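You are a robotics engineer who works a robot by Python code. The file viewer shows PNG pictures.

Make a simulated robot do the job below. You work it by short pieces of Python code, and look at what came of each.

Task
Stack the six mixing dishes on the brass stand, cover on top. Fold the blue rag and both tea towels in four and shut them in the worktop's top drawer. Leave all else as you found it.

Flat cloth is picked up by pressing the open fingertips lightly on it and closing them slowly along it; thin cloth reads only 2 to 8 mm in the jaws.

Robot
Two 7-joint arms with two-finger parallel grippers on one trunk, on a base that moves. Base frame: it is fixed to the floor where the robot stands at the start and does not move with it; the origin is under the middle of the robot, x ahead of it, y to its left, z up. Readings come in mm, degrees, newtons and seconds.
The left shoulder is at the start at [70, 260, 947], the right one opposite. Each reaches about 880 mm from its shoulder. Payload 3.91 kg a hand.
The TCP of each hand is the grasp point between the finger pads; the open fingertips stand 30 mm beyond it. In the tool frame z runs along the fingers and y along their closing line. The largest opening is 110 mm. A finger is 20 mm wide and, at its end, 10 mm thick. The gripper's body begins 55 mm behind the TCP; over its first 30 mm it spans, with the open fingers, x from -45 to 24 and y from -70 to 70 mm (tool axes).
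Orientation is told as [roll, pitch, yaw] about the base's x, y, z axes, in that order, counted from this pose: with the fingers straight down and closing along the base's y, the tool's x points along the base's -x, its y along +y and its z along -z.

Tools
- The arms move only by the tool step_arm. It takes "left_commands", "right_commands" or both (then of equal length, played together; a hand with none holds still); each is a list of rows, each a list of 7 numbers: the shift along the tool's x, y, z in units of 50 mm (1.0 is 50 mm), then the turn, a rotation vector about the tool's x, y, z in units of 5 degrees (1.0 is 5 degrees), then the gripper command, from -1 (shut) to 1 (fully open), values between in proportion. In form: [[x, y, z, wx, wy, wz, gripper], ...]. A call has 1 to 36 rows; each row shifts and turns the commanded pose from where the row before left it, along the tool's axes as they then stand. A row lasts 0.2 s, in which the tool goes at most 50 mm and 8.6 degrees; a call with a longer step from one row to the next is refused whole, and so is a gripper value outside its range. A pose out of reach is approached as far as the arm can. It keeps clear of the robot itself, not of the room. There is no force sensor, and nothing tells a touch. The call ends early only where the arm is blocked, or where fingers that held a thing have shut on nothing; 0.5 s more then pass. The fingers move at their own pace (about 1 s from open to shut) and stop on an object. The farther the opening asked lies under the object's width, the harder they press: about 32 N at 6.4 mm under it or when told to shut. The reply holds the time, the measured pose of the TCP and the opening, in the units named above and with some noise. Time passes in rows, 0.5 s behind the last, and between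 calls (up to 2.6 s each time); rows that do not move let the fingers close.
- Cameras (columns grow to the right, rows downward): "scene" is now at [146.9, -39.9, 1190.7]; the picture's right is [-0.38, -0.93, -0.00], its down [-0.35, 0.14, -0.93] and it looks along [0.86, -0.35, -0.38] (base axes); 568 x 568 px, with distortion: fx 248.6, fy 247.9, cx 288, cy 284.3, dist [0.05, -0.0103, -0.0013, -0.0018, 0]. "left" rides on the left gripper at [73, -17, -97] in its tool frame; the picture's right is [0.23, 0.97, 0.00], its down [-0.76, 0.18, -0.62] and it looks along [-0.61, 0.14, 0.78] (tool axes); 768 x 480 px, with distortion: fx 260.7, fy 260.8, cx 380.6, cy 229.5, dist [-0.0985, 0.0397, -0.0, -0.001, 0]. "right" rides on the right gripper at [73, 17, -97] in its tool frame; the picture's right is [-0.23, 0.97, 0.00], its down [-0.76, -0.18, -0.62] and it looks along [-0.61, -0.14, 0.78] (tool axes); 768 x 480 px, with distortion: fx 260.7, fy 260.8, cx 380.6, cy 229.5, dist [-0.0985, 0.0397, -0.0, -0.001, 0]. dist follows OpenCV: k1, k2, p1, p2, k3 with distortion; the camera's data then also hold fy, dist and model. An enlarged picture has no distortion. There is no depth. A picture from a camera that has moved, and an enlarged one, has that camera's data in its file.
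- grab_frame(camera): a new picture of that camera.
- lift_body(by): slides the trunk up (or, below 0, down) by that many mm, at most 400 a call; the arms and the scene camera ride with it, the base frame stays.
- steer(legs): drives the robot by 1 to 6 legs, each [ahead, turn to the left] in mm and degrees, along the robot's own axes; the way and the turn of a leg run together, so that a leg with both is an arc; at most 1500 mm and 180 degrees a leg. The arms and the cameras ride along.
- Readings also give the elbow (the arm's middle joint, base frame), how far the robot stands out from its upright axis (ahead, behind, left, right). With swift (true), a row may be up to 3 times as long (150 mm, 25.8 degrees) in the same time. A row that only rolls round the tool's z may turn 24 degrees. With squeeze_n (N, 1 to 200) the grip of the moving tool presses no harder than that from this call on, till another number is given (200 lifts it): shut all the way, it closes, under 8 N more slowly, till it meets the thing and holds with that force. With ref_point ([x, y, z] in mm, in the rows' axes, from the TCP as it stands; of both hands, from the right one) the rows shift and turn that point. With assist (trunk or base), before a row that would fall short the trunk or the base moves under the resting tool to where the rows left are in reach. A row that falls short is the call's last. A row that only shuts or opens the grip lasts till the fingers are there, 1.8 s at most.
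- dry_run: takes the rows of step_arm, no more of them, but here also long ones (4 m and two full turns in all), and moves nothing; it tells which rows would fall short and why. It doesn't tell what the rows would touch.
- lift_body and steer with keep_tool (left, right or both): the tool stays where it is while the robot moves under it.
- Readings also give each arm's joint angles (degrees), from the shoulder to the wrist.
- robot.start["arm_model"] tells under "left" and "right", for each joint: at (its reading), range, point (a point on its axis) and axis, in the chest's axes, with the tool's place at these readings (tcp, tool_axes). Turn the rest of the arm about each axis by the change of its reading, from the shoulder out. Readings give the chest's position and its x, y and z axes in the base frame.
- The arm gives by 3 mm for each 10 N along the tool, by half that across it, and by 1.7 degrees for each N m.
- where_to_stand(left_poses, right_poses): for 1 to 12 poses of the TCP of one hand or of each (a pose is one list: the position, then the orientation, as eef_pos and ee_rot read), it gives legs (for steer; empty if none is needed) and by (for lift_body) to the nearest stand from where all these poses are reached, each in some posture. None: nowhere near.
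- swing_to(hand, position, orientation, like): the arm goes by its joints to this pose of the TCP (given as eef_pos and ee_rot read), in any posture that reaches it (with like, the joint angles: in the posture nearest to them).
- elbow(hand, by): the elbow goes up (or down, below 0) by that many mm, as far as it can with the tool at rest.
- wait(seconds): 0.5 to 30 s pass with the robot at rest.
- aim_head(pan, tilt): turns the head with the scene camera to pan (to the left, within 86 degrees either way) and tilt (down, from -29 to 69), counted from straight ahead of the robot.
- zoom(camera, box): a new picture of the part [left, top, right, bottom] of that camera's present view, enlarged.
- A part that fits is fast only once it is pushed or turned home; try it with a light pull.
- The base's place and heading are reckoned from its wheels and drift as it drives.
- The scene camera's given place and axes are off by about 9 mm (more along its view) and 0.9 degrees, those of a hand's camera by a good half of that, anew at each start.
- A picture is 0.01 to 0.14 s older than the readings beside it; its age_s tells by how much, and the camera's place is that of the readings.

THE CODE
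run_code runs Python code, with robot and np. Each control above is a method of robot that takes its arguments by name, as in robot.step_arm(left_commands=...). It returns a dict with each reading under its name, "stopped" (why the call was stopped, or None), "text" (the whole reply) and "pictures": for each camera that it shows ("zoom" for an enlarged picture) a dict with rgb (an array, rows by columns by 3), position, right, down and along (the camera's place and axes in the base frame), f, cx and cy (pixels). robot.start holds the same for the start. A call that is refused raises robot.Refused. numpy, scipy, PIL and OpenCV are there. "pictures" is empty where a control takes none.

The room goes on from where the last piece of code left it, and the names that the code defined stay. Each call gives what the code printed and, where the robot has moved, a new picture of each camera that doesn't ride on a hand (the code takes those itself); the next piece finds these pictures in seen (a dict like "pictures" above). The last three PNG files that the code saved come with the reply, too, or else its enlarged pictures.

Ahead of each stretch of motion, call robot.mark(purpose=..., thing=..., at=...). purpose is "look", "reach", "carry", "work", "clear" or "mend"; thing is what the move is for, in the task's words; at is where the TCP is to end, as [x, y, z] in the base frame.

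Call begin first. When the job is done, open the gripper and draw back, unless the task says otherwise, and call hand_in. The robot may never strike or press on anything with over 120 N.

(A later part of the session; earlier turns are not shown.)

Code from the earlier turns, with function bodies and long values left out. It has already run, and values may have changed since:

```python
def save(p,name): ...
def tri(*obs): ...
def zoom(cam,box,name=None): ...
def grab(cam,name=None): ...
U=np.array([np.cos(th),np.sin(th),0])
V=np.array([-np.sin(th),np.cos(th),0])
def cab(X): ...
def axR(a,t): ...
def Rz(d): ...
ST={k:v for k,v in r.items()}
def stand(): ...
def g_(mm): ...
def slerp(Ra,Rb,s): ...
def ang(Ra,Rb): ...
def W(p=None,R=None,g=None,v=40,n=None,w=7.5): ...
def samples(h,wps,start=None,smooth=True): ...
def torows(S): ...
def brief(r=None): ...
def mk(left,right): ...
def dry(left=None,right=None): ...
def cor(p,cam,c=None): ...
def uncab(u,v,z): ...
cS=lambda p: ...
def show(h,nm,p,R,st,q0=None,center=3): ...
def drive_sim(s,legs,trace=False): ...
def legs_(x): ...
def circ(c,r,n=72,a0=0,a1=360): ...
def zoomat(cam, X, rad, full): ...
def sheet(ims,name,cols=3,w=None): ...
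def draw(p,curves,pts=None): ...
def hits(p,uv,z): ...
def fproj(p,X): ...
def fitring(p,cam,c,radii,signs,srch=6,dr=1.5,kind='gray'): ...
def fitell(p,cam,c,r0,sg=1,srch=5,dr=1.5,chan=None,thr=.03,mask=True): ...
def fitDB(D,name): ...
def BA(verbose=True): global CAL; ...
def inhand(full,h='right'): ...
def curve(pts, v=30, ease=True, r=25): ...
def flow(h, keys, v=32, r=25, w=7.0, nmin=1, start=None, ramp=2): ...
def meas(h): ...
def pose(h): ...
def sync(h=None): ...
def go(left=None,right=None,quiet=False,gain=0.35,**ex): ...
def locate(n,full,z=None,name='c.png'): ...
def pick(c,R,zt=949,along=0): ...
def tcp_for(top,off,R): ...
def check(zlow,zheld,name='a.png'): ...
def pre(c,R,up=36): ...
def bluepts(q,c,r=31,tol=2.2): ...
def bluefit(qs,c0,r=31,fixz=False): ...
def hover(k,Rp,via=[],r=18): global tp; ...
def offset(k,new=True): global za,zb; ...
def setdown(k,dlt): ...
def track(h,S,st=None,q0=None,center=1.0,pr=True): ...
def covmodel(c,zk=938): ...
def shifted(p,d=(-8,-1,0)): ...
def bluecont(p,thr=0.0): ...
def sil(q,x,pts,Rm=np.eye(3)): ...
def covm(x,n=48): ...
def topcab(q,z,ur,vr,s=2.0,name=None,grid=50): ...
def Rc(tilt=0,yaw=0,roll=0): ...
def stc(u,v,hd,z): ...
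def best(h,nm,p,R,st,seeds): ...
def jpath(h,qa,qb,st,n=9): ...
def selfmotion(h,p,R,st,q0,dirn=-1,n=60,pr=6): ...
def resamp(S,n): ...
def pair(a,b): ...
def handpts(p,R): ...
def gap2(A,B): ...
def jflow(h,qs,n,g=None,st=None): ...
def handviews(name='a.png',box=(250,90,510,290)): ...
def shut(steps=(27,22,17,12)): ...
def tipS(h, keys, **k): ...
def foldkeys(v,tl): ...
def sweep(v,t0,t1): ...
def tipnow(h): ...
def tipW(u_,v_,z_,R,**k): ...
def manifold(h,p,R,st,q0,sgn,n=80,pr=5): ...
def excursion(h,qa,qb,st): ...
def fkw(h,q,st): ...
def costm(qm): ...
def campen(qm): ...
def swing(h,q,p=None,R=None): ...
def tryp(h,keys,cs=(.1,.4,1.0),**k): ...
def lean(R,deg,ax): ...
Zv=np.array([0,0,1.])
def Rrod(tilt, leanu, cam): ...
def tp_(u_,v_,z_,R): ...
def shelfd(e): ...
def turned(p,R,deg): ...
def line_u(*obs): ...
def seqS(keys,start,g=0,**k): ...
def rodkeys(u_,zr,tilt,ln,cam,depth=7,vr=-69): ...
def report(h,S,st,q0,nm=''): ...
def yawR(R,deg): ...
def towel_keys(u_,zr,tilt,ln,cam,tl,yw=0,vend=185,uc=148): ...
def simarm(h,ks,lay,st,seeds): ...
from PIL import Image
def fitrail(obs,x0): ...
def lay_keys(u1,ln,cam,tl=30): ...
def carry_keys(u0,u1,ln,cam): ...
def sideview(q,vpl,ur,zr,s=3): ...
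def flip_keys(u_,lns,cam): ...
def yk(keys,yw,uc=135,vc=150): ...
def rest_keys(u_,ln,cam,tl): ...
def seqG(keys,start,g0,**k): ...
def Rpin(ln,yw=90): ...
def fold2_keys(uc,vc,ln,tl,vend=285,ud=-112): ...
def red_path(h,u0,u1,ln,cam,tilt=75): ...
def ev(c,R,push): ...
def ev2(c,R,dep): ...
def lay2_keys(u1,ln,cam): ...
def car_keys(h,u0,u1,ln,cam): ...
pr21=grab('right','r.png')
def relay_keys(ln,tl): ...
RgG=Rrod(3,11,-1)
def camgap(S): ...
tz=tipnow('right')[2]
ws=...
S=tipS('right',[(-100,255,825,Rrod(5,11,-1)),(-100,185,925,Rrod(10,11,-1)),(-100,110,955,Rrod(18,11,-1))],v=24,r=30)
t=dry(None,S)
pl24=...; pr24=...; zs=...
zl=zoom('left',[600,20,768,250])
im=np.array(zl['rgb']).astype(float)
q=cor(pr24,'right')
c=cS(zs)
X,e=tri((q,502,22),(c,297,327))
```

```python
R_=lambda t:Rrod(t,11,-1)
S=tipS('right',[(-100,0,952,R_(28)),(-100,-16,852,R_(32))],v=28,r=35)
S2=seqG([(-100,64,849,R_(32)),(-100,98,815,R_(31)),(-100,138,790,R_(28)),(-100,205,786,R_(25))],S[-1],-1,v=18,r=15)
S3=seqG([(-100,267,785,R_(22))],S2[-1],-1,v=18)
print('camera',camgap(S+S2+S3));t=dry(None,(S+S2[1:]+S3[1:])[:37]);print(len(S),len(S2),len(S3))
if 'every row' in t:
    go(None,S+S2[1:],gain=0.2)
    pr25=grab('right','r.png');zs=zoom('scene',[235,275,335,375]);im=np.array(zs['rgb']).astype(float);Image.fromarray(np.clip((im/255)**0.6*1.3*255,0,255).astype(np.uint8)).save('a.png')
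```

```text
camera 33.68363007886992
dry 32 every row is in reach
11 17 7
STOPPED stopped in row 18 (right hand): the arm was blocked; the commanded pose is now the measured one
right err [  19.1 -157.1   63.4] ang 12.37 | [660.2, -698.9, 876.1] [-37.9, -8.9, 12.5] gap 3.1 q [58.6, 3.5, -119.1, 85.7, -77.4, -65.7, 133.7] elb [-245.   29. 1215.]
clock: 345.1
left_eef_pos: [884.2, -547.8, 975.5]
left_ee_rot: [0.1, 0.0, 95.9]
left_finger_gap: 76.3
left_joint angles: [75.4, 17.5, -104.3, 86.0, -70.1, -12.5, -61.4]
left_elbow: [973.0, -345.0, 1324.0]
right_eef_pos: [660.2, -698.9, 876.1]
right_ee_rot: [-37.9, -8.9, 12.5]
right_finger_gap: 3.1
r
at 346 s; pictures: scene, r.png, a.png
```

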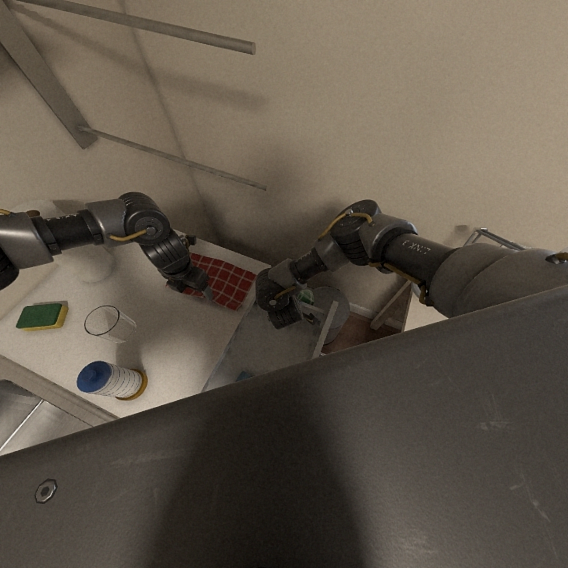

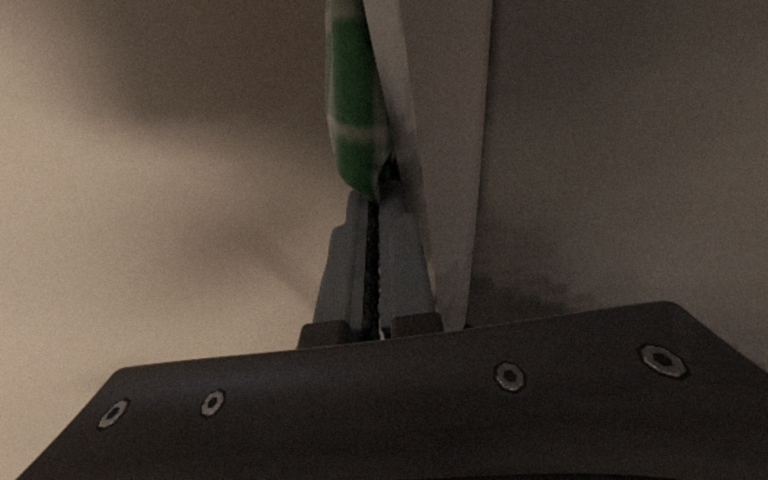

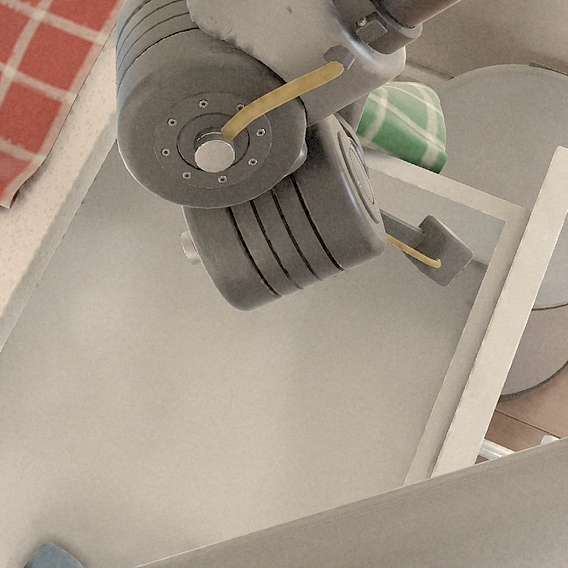

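```python
print(ST.get('text',''));print(tipnow('right'),ST['right_ee_rot'],ST['robot x, y, heading'])
q=cor(pr25,'right');c=cS(zs);q21=cor(pr21,'right');q24=cor(pr24,'right')
# top edges of the right side wall: outer and inner, as lines along u
print('outer',line_u((q,363,2),(q,385,100),(c,385,160),(c,500,205)))
print('inner',line_u((q,397,2),(q,412,110),(c,382,177),(c,497,219)))
zoom('right',[330,0,510,340],'b.png');save(pr21,'c.png')
```

```text
clock: 3.2
left_eef_pos: [456.2, -26.4, 1024.1]
left_ee_rot: [0.1, 0.0, -0.1]
left_finger_gap: 110.0
left_joint angles: [157.8, -10.9, -135.3, 84.2, -25.6, 70.9, -159.3]
left_elbow: [229.0, 167.0, 1279.0]
right_eef_pos: [417.7, -475.5, 1001.7]
right_ee_rot: [0.0, 0.1, 0.0]
right_finger_gap: 110.0
right_joint angles: [-11.8, 143.8, 17.1, 97.3, -78.5, 51.4, 117.2]
right_elbow: [163.0, -476.0, 1245.0]
trunk travel left (down, up): [-457.0, 483.0]
robot x, y, heading: [1.6, 1.5, -0.1]
stands out: [510.0, 280.0, 330.0, 560.0]
chest position: [0.1, -0.2, 947.0]
chest axes: [[1.0, 0.0, -0.0001], [0.0, 1.0, 0.0002], [0.0001, -0.0002, 1.0]]
head pan, tilt: [-15.0, 62.1]
[-97.5  41.3 852.7] [-37.9, -8.9, 12.5] [424.1, -293.9, -44.6]
outer (array([ 61.4, 856.8]), array([ 0.1, -0.1,  0.2, -0.2]))
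inner (array([ 71.9, 859.1]), array([-0.1,  0.1, -0.6,  0.6]))
at 346 s; pictures: b.png, c.png
```

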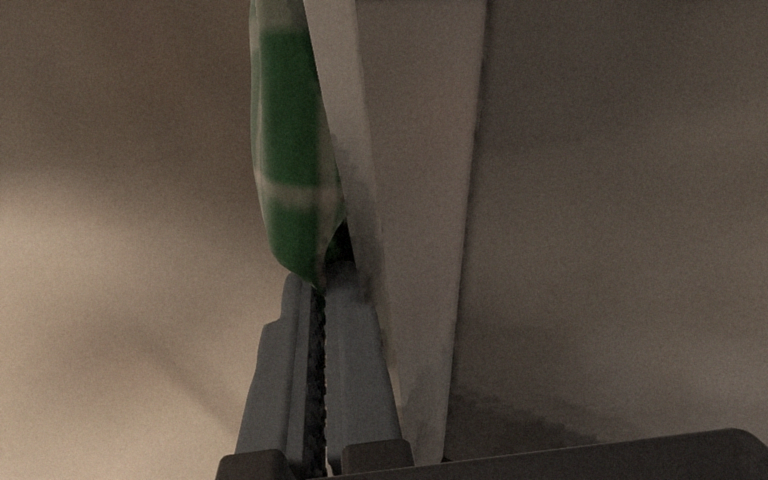

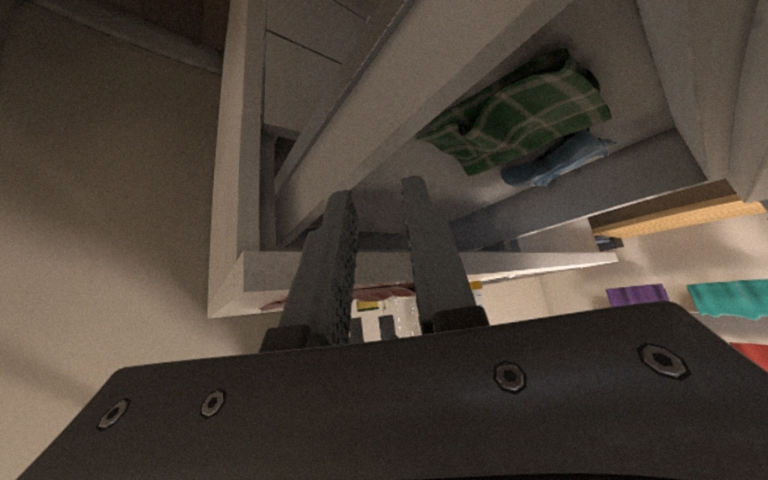

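```python
sync('right')
S=tipS('right',[(-100,34,878,R_(33)),(-100,92,876,R_(32)),(-100,120,818,R_(31)),(-100,152,790,R_(28)),(-100,205,786,R_(25))],v=18,r=15)
def wallgap(S):
    m=1e9
    for p_,R,g in S:
        pts=[p_+R@np.array([x,y,z]) for x in(-10,10) for y,z in((-12,30),(12,30),(-17,8),(17,8),(-22,-50),(22,-50))]+[p_+R@np.array([x,y,z]) for x in(-45,24) for y in(-70,70) for z in(-55,-85)]
        for X in pts:
            c=cab(X);m=min(m,np.hypot(max(0,61-c[1],c[1]-72),max(0,c[2]-858)))
    return m
print([round(wallgap([s])) for s in S],'camera',camgap(S))
t=dry(None,S)
if 'every row' in t and wallgap(S[2:])>5:
    robot.mark(purpose='mend',thing='green tea towel',at=[float(x) for x in tp_(-100,267,786,Rrod(22,11,-1))])
    go(None,S,gain=0.2)
    pr25=grab('right','r.png');zs=zoom('scene',[235,275,335,375]);im=np.array(zs['rgb']).astype(float);Image.fromarray(np.clip((im/255)**0.6*1.3*255,0,255).astype(np.uint8)).save('a.png')
```

```text
[0, 6, 15, 11, 12, 22, 18, 23, 31, 41, 54, 67, 78, 92, 102, 107] camera 33.68363007886992
dry 15 every row is in reach
right err [0.2 0.3 0.3] ang 0.33 | [641.3, -541.5, 813.0] [-25.5, -10.0, 10.4] gap 3.1 q [47.0, -6.8, -121.0, 79.4, -69.9, -63.8, 134.1] elb [-228.  113. 1160.]
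at 350 s; pictures: scene, r.png, a.png
```

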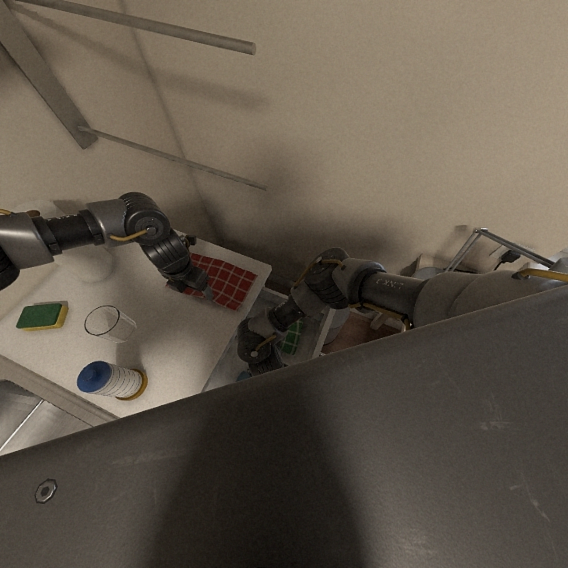

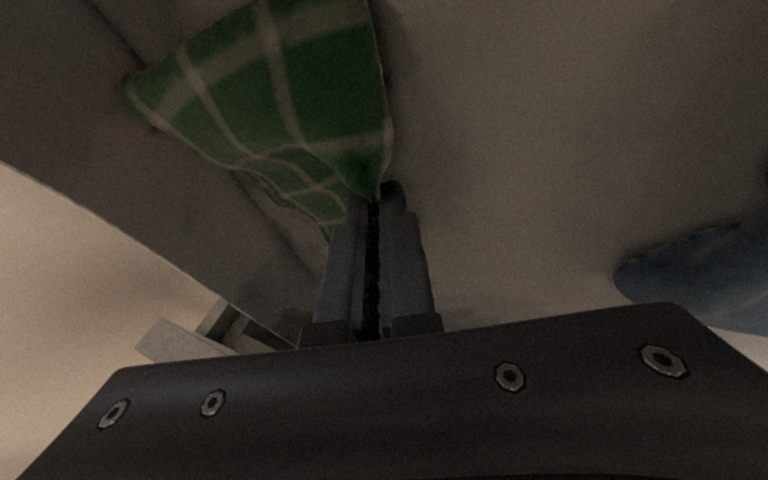

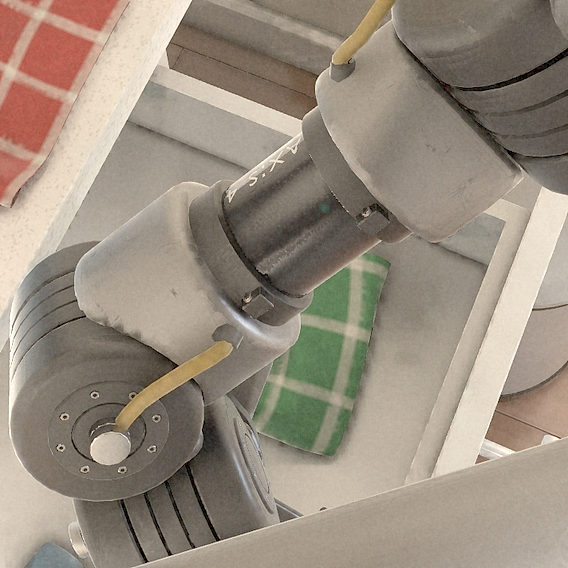

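```python
S=tipS('right',[(-100,286,783,R_(20))],v=18)
S1=samples('right',[tipW(-100,287,785,R_(20),g=g_(18),n=2)],start=S[-1][:2])
S2=seqG([(-100,298,803,R_(12)),(-112,262,880,Rrod(0,20,-1))],S1[-1],g_(18),v=24,r=12,ramp=1)
al=S+S1[1:]+S2[1:];print('camera',camgap(al))
o=track('right',al,center=.4,pr=False);print(o[:,0].max(),o[:,1].min(),o[-1,2:].round())
t=dry(None,al)
if 'every row' in t:
    go(None,S,gain=0.2)
    robot.mark(purpose='clear',thing='green tea towel',at=[float(x) for x in al[-1][0]])
    S1=samples('right',[tipW(-100,287,785,R_(20),g=g_(18),n=2)]);go(None,S1+S2[1:],gain=0.2)
    pr26=grab('right','r.png');topcab(cor(pr26,'right'),778,(-230,-10),(60,460),2.2,'a.png',25)
```

```text
camera 33.77276134194649
0.00020489415176052226 10.258402041645354 [-344.   44. 1139.   40.   14.  -94.  112.  -67.  -63.  117.]
dry 15 every row is in reach
right err [-0.   0.2  0.4] ang 0.35 | [632.9, -463.4, 811.1] [-20.3, -10.0, 9.7] gap 3.1 q [40.1, -10.7, -116.2, 77.5, -72.9, -66.5, 134.2] elb [-231.  157. 1136.]
right err [ 0.2 -0.3  0.2] ang 0.32 | [620.2, -499.5, 908.4] [0.1, -19.7, 6.0] gap 18.1 q [51.5, 10.5, -108.7, 112.2, -59.4, -58.8, 126.3] elb [-296.   21. 1183.]
at 353 s; pictures: scene, r.png, a.png
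```

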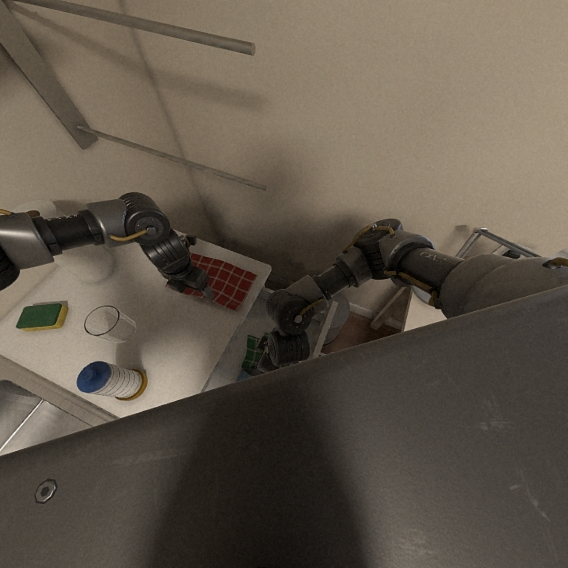

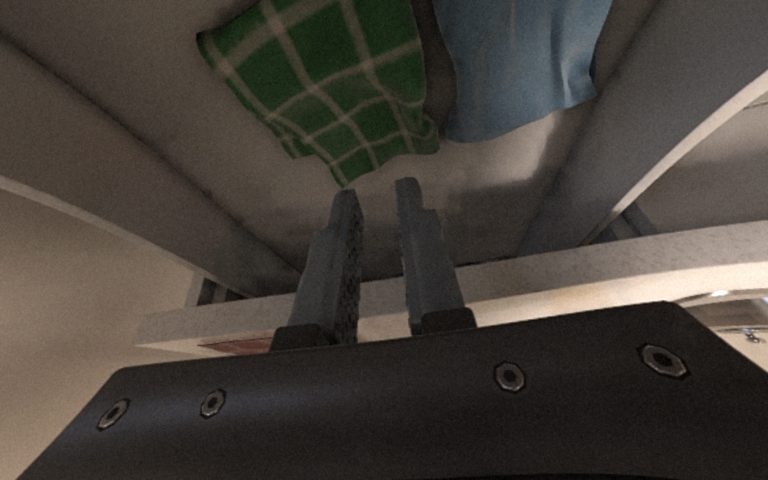

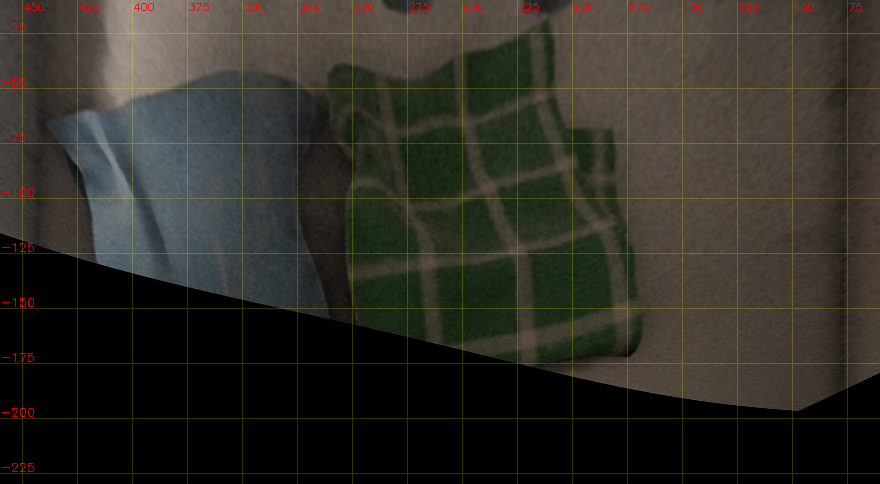

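```python
def bright(z,name,g=.55,k=1.35):
    im=np.array(z['rgb']).astype(float);Image.fromarray(np.clip((im/255)**g*k*255,0,255).astype(np.uint8)).save(name)
z1=zoom('right',[180,0,470,200]);bright(z1,'a.png');z2=zoom('right',[240,90,400,200]);bright(z2,'b.png');z3=zoom('scene',[230,320,290,380]);bright(z3,'c.png')
```

```text
at 353 s; pictures: a.png, b.png, c.png
```

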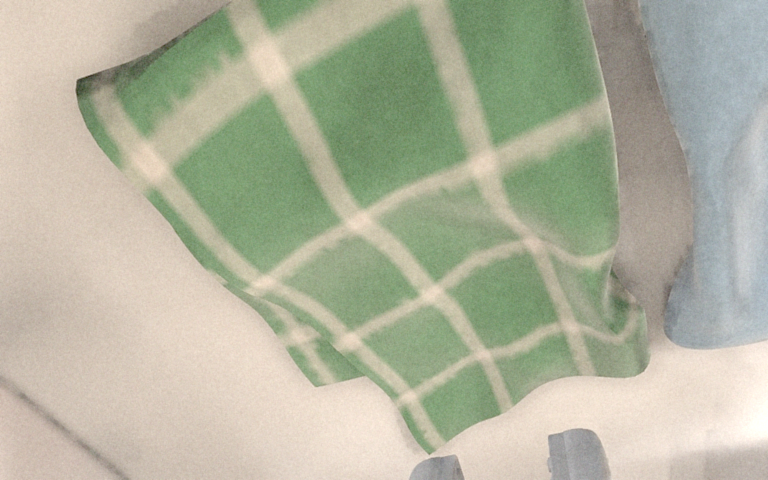

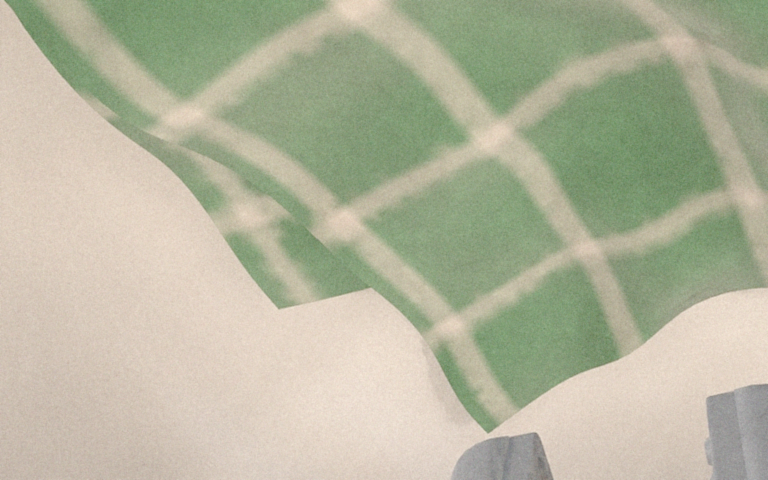

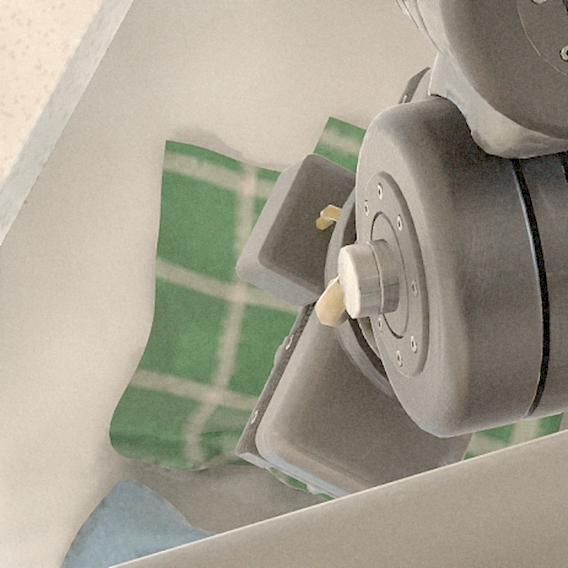

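```python
Rs0=Rz(96)@Rrod(0,0,-1);Rs1=Rz(84)@Rrod(0,0,-1)
S=tipS('right',[(-108,225,865,slerp(pose('right')[1],Rs0,.85),g_(34)),(-102,212,812,Rs0)],v=25,r=20)
S2=seqG([(-102,212,769,Rs0),(-132,207,769,Rs1),(-132,207,830,Rs1)],S[-1],g_(34),v=15,r=2)
def drawergap(S):
    m=[1e9]*3
    for p_,R,g in S:
        pts=[p_+R@np.array([x,y,z]) for x in(-45,24) for y in(-70,70) for z in(-55,-85)]+[p_+R@np.array([84+a,17+b,-111+c]) for a in(-20,20) for b in(-20,20) for c in(-20,20)]
        for X in pts:
            c=cab(X)
            m[0]=min(m[0],np.hypot(max(0,c[0]+224),max(0,c[2]-858)),np.hypot(max(0,c[0]+238),max(0,c[2]-872)))
            m[1]=min(m[1],np.hypot(max(0,-7-c[0]),max(0,c[2]-910,880-c[2])))
            m[2]=min(m[2],np.hypot(max(0,c[1]-72,61-c[1]),max(0,c[2]-858)))
    return np.round(m)
print('front, worktop, side',drawergap(S+S2))
o=track('right',S+S2[1:],center=.4,pr=False);print(o[:,0].max(),o[:,1].min(),o[-1,2:].round())
t=dry(None,S+S2[1:])
if 'every row' in t and drawergap(S+S2).min()>8:
    robot.mark(purpose='mend',thing='green tea towel',at=[float(x) for x in tp_(-132,207,769,Rs1)])
    go(None,S,gain=0.3)
    pr27=grab('right');bright(pr27,'r.png',.6,1.3);topcab(cor(pr27,'right'),776,(-230,10),(100,360),3,'a.png',25)
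```

```text
front, worktop, side [20. 23. 46.]
3.844638165653807e-05 19.255362412274252 [-255.   22. 1214.   58.    5. -114.   94.  -65.  -34.   43.]
dry 27 every row is in reach
right err [ 0.5 -0.2  0.1] ang 0.22 | [645.9, -547.0, 842.1] [0.1, -0.2, 102.0] gap 34.2 q [63.5, -3.2, -126.6, 86.7, -53.7, -24.4, 33.8] elb [-205.   45. 1241.]
at 357 s; pictures: scene, r.png, a.png
```

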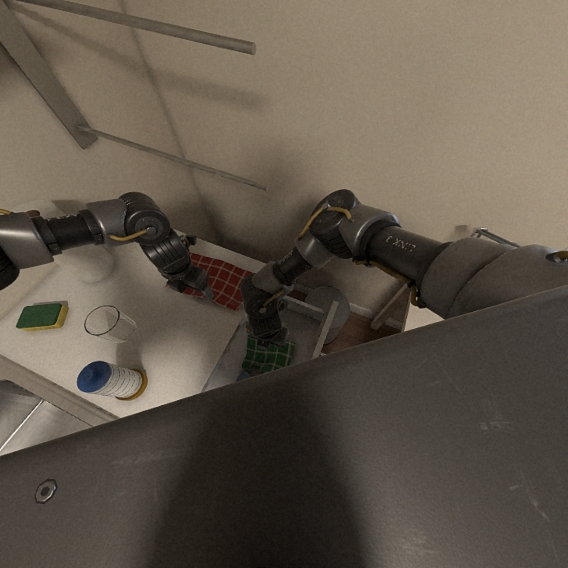

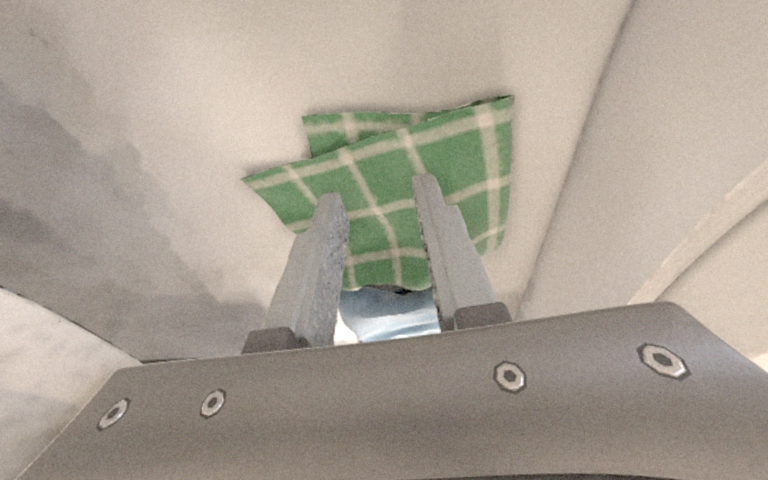

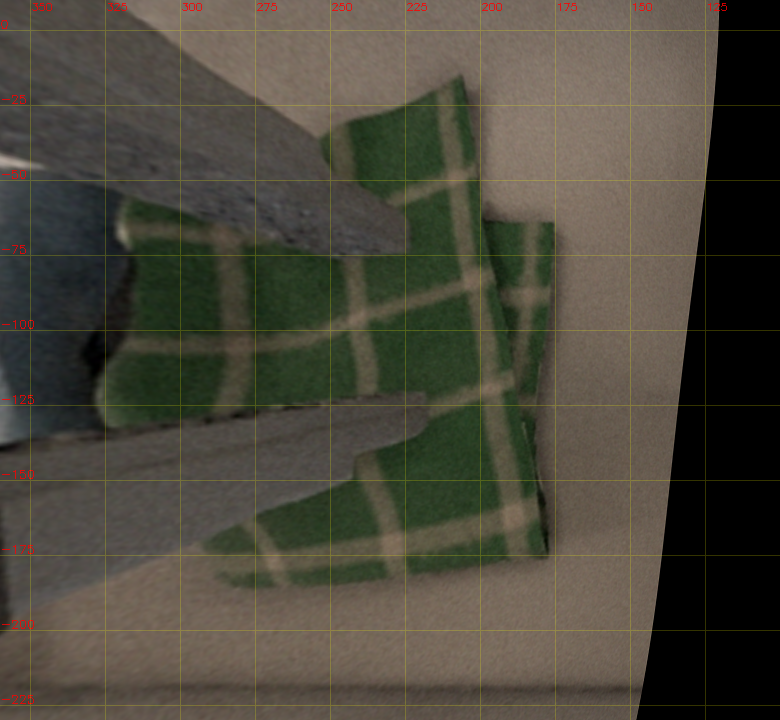

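```python
go(None,[tipW(-102,213,782,Rs0,n=3),tipW(-102,213,769,Rs0,n=2)],gain=0);tz=tipnow('right')[2];print(tz)
zc_=769 if tz>770 else 767.3
go(None,[tipW(-102,213,zc_,Rs0,n=1),tipW(-136,206,zc_,Rs1,n=5),W(n=1),tipW(-136,204,812,Rs1,n=3)],gain=0)
pr27=grab('right');bright(pr27,'r.png',.6,1.3);topcab(cor(pr27,'right'),776,(-230,10),(100,360),3,'a.png',25);z3=zoom('scene',[235,320,305,390]);bright(z3,'c.png')
```

```text
right err [1.1 0.1 4.1] ang 0.32 | [646.4, -545.7, 803.1] [0.3, 0.0, 101.9] gap 34.0 q [57.3, -3.0, -124.8, 77.7, -51.8, -25.3, 25.5] elb [-220.   60. 1207.]
773.1004112325772
right err [ 0.5 -0.3  0.2] ang 0.28 | [612.9, -558.6, 842.2] [0.2, 0.0, 90.2] gap 34.2 q [59.1, 4.2, -119.7, 91.9, -59.0, -31.7, 42.1] elb [-249.   23. 1217.]
at 361 s; pictures: scene, r.png, a.png, c.png
```

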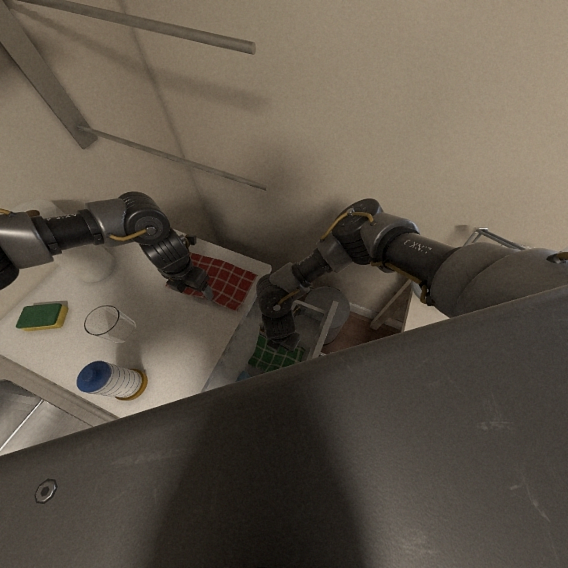

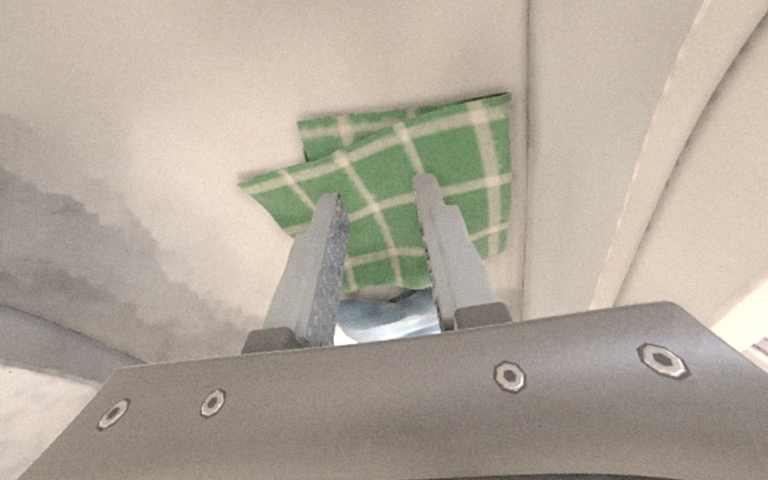

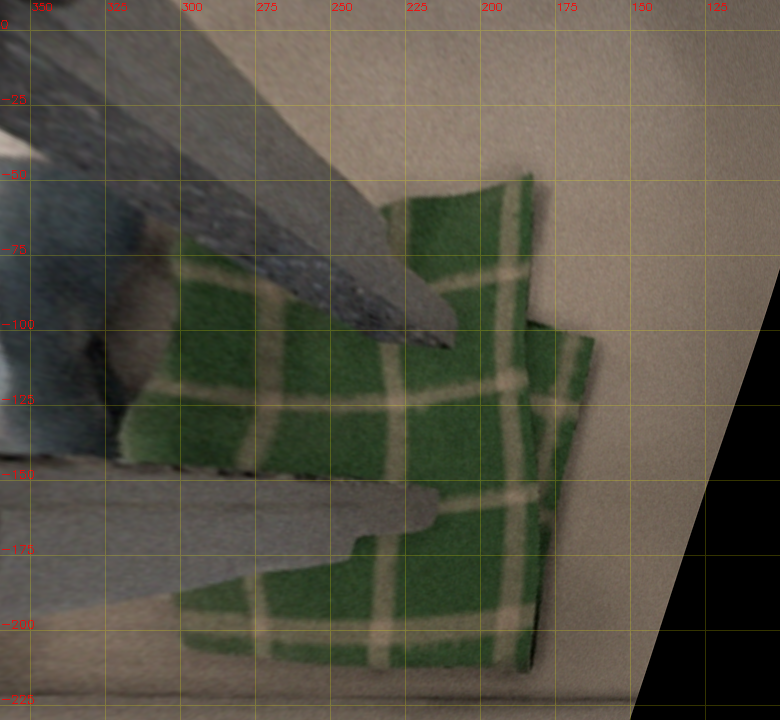

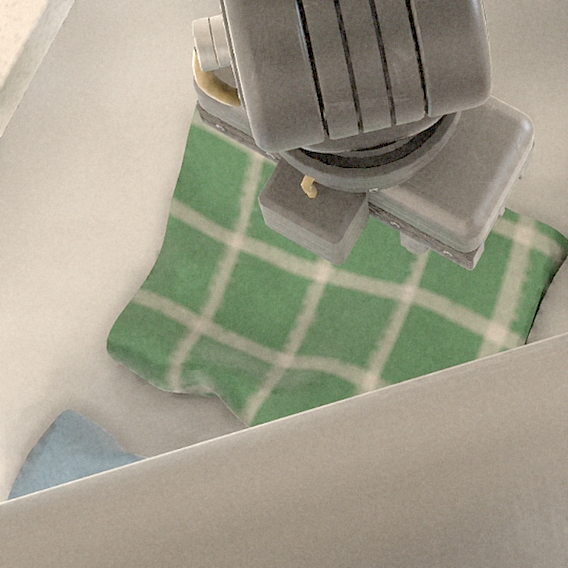

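```python
def twofinger(A_,B_,z,drop):
    A_=np.array(A_,float);B_=np.array(B_,float);d=A_-B_;L=np.linalg.norm(d);yaw=90+np.degrees(np.arctan2(d[1],d[0]))
    a=(d[0]*U+d[1]*V)/L;R=axR(np.cross(Zv,a),drop/L)@Rz(yaw)@Rrod(0,0,-1);c=(A_+B_)/2
    return (c[0],c[1],z,R),L-10
A0,B0,A1,B1=np.array([-111,173.]),np.array([-152,199.]),np.array([-88,179.]),np.array([-175,193.])
k0,g0=twofinger(A0,B0,790,2.7);k0b,_=twofinger(A0,B0,765.5,2.7)
ws=[tipW(k0[0],k0[1],800,k0[3],g=g_(g0),n=5),tipW(k0[0],k0[1],776,k0[3],n=2),tipW(*k0b,n=3)]
S=samples('right',ws);print(drawergap(S),g0)
t=dry(None,S)
if 'every row' in t:
    robot.mark(purpose='mend',thing='green tea towel',at=[float(x) for x in S[-1][0]])
    go(None,S,gain=0);print(tipnow('right'))
    z1=zoom('right',[250,80,530,260]);bright(z1,'a.png',.6,1.3)
```

```text
[25. 36. 35.] 38.54894437575342
dry 10 every row is in reach
right err [0.2 0.1 5.9] ang 0.31 | [620.5, -576.4, 801.4] [3.1, 0.1, 63.9] gap 38.1 q [53.4, 4.9, -115.3, 78.3, -56.8, -27.6, 54.5] elb [-265.   38. 1190.]
[-131.3  186.   771.4]
at 363 s; pictures: scene, a.png
```

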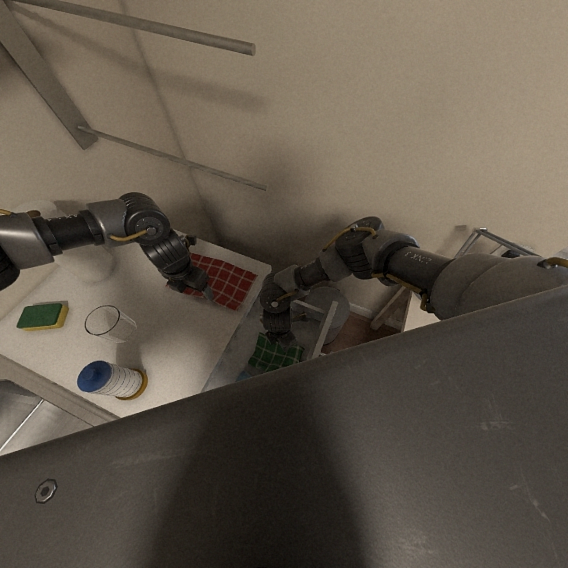

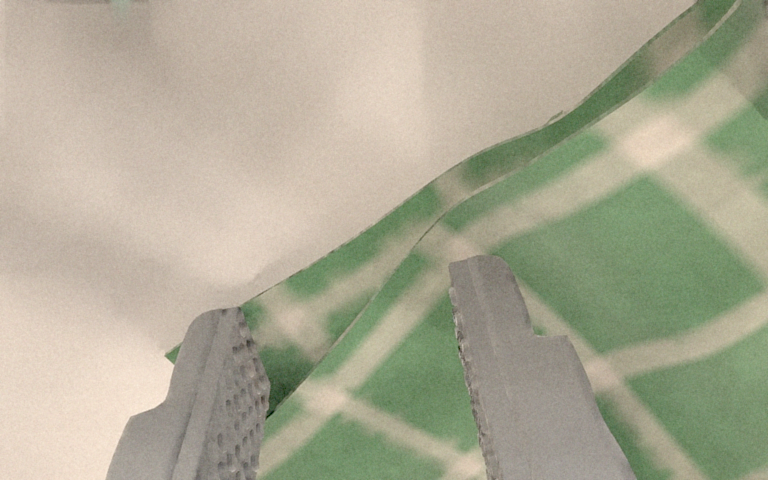

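```python
ws=[]
for s in (.2,.4,.6,.8,1.0):
    k,g=twofinger(A0+(A1-A0)*s,B0+(B1-B0)*s,766,2.7);ws.append(tipW(*k,g=g_(g),n=1))
ws+=[W(n=2),tipW(k[0],k[1],815,k[3],n=3)]
S=samples('right',ws);print(drawergap(S))
go(None,S,gain=0)
pr28=grab('right');bright(pr28,'r.png',.6,1.3);topcab(cor(pr28,'right'),774,(-230,10),(100,360),3,'a.png',25);z3=zoom('scene',[235,320,305,390]);bright(z3,'c.png')
```

```text
[22. 36. 31.]
right err [ 0.3 -0.5  0.1] ang 0.19 | [620.0, -576.3, 845.1] [1.9, -0.1, 86.8] gap 78.3 q [60.6, 4.6, -119.5, 89.6, -59.2, -27.8, 43.5] elb [-247.   18. 1226.]
at 366 s; pictures: scene, r.png, a.png, c.png
```

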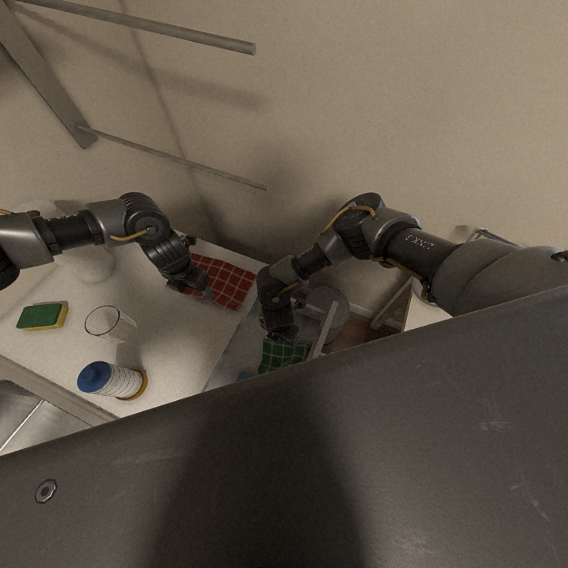

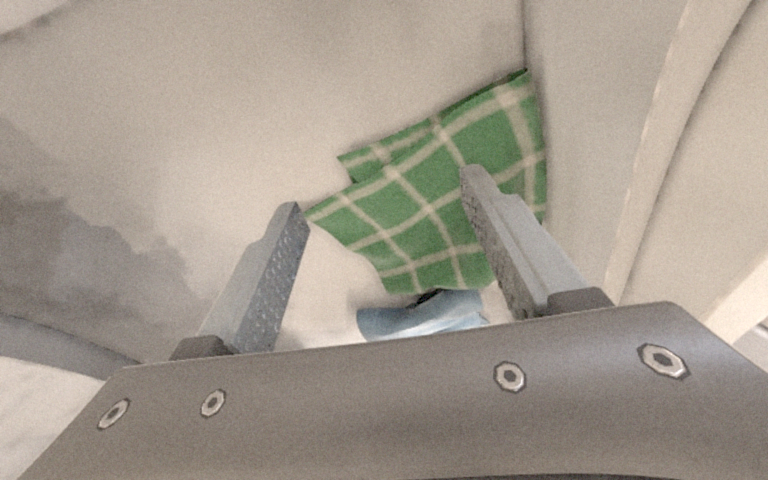

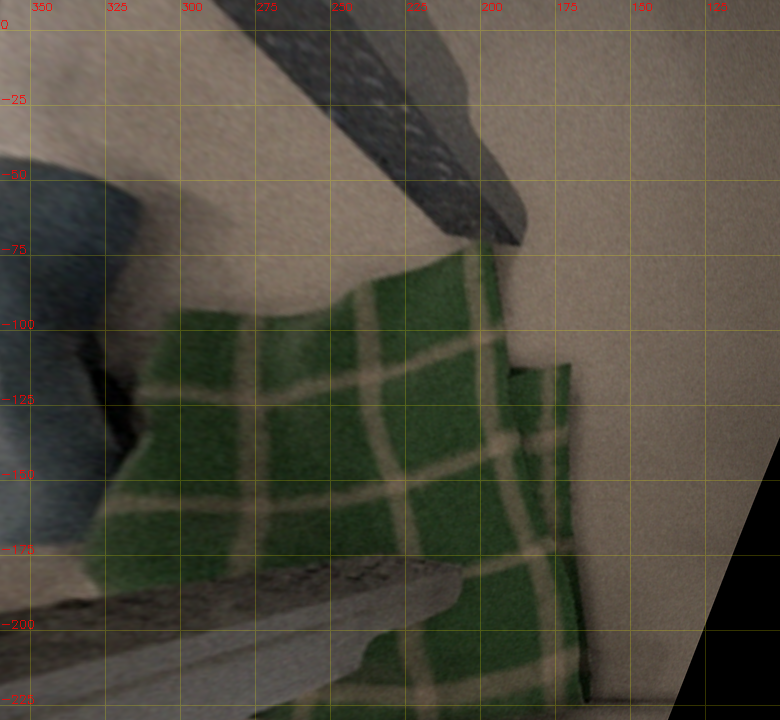

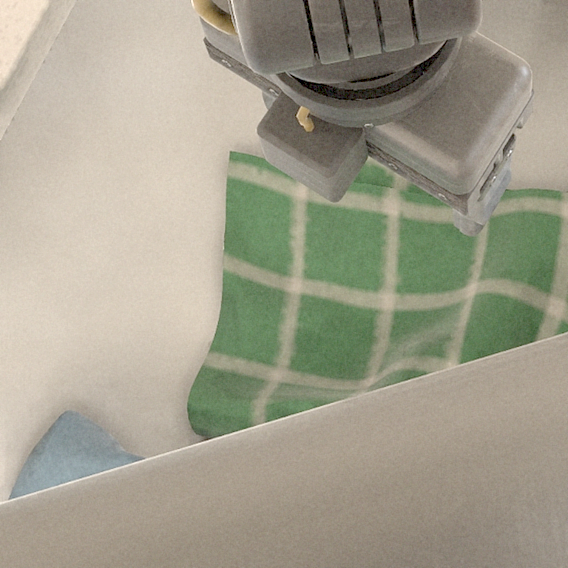

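```python
A0,B0=np.array([-122,178.5]),np.array([-178,189.])
k0,g0=twofinger(A0,B0,790,3.6);k0b,_=twofinger(A0,B0,764.5,3.6)
ws=[tipW(k0[0],k0[1],802,k0[3],g=g_(g0),n=3),tipW(k0[0],k0[1],777,k0[3],n=2),tipW(*k0b,n=3)]
S=samples('right',ws);print(drawergap(S),g0)
sh=np.array([44,3.]);k1,_=twofinger(A0+sh,B0+sh,765.5,3.6)
S2=samples('right',[tipW(*k1,n=5)],start=S[-1][:2]);S2=[(p_,R,g_(g0)) for p_,R,g in S2]
t=dry(None,S+S2[1:])
if 'every row' in t and drawergap(S).min()>=4:
    robot.mark(purpose='mend',thing='green tea towel',at=[float(x) for x in S2[-1][0]])
    go(None,S+S2[1:],gain=0);print(tipnow('right'))
    z1=zoom('right',[230,60,590,290]);bright(z1,'a.png',.6,1.3);topcab(cor(z1,'right'),772,(-230,10),(100,300),3,'b.png',25)
```

```text
[ 6. 46. 28.] 46.97587208634897
dry 13 every row is in reach
right err [0.5 0.1 6.2] ang 0.16 | [646.4, -572.4, 801.6] [3.6, -0.1, 85.5] gap 46.9 q [56.5, -0.9, -120.6, 73.2, -55.3, -21.8, 36.1] elb [-230.   53. 1204.]
[-105.5  186.9  771.7]
at 369 s; pictures: scene, a.png, b.png
```

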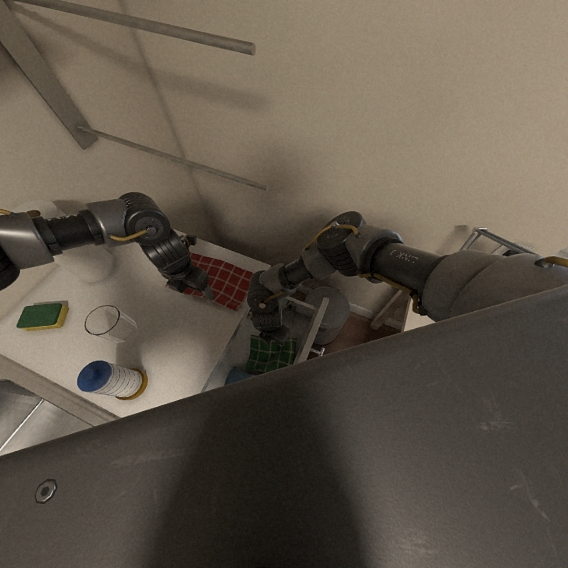

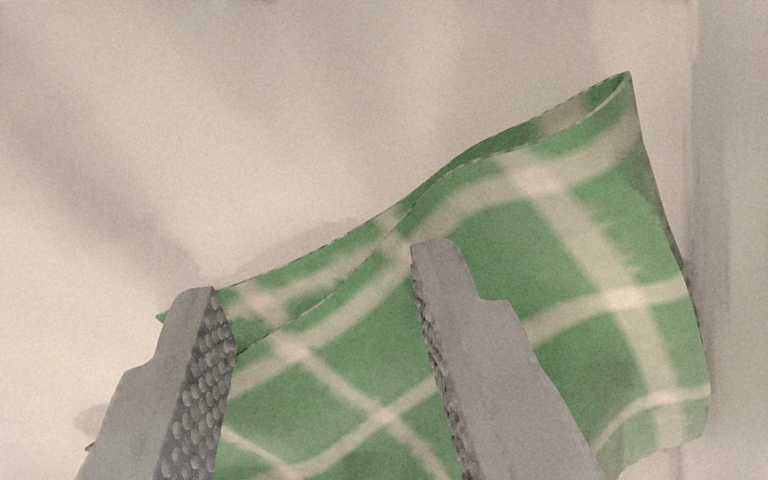

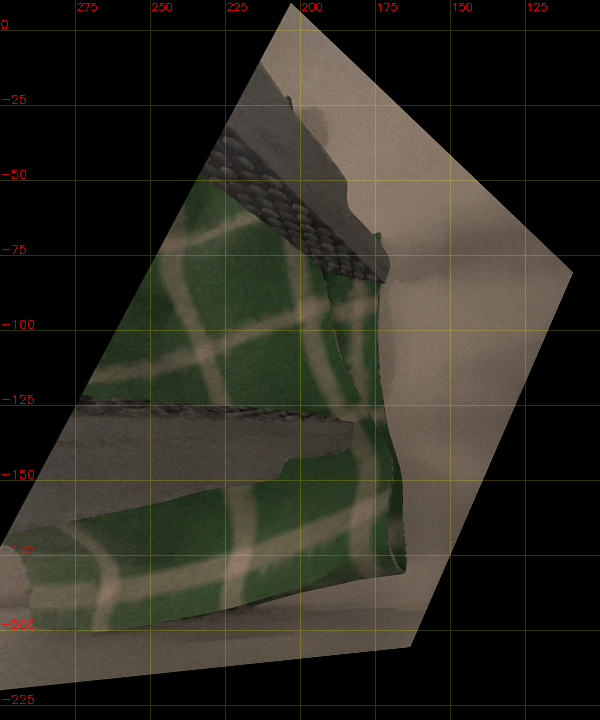

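```python
A2_,B2_=A0+sh,B0+sh;ws=[]
for s in np.linspace(0,1,9)[1:]:
    k,g=twofinger(A2_,B2_+np.array([-39,2.])*s,765.5,3.6);ws.append(tipW(*k,g=g_(g),n=1))
ws+=[W(n=1)]
go(None,ws,gain=0);print(tipnow('right'))
z1=zoom('right',[200,50,600,300]);bright(z1,'a.png',.6,1.3);z3=zoom('scene',[225,310,325,390]);bright(z3,'c.png')
```

```text
right err [3.1 0.8 5.5] ang 0.95 | [628.8, -572.6, 801.0] [3.1, -0.1, 88.5] gap 84.9 q [56.5, 1.1, -121.9, 77.6, -54.3, -24.4, 34.9] elb [-240.   44. 1203.]
[-122.8  188.4  771. ]
at 371 s; pictures: scene, a.png, c.png
```

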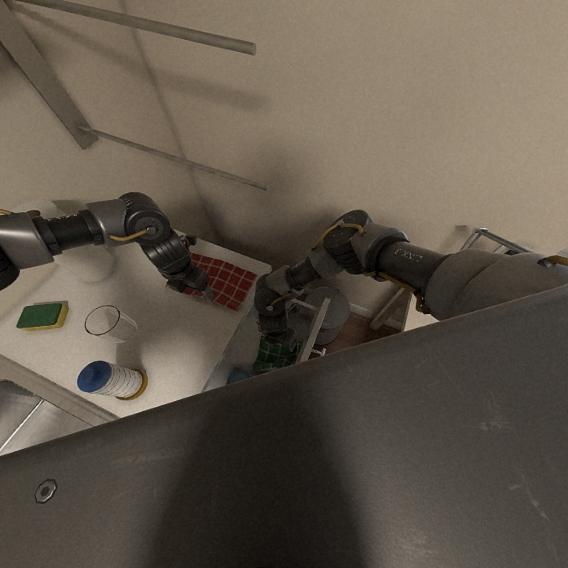

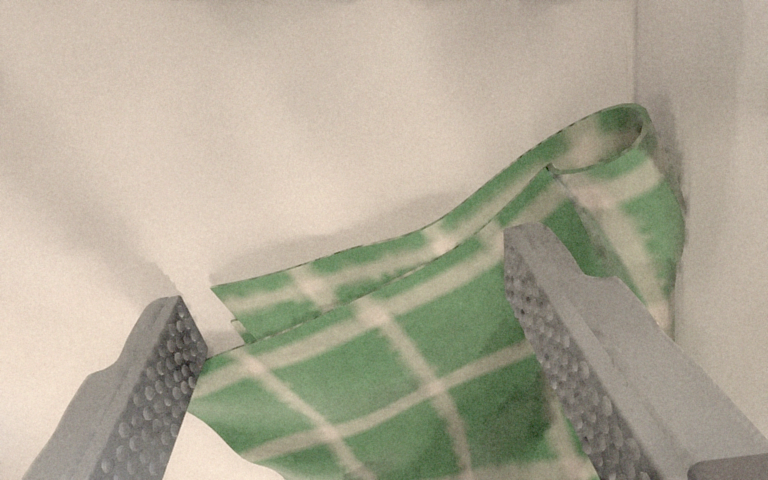

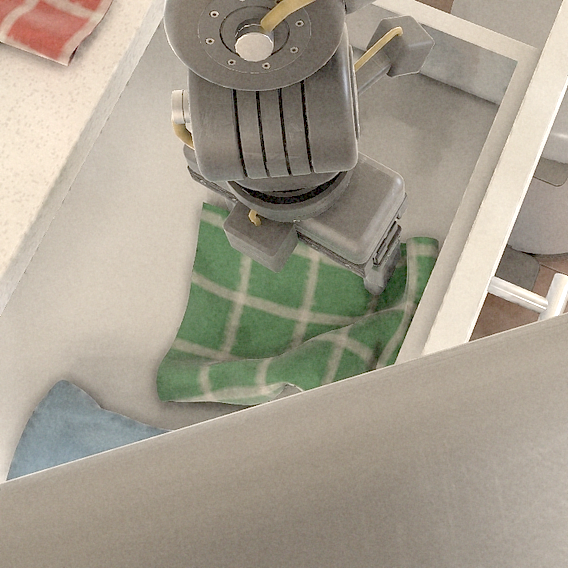

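```python
go(None,[tipW(k[0]+4,k[1],790,k[3],n=2),tipW(k[0]+12,k[1],835,Rz(88)@Rrod(0,0,-1),g=g_(34),n=3)],gain=0)
pr29=grab('right');bright(pr29,'r.png',.6,1.3);topcab(cor(pr29,'right'),773,(-230,10),(100,360),3,'a.png',25);z3=zoom('scene',[225,310,325,390]);bright(z3,'c.png')
```

```text
right err [ 0.7 -0.2  0.6] ang 0.25 | [637.2, -572.3, 865.6] [0.1, 0.1, 93.8] gap 33.4 q [63.6, 3.0, -119.9, 91.9, -59.4, -27.3, 39.9] elb [-234.   17. 1244.]
at 372 s; pictures: scene, r.png, a.png, c.png
```

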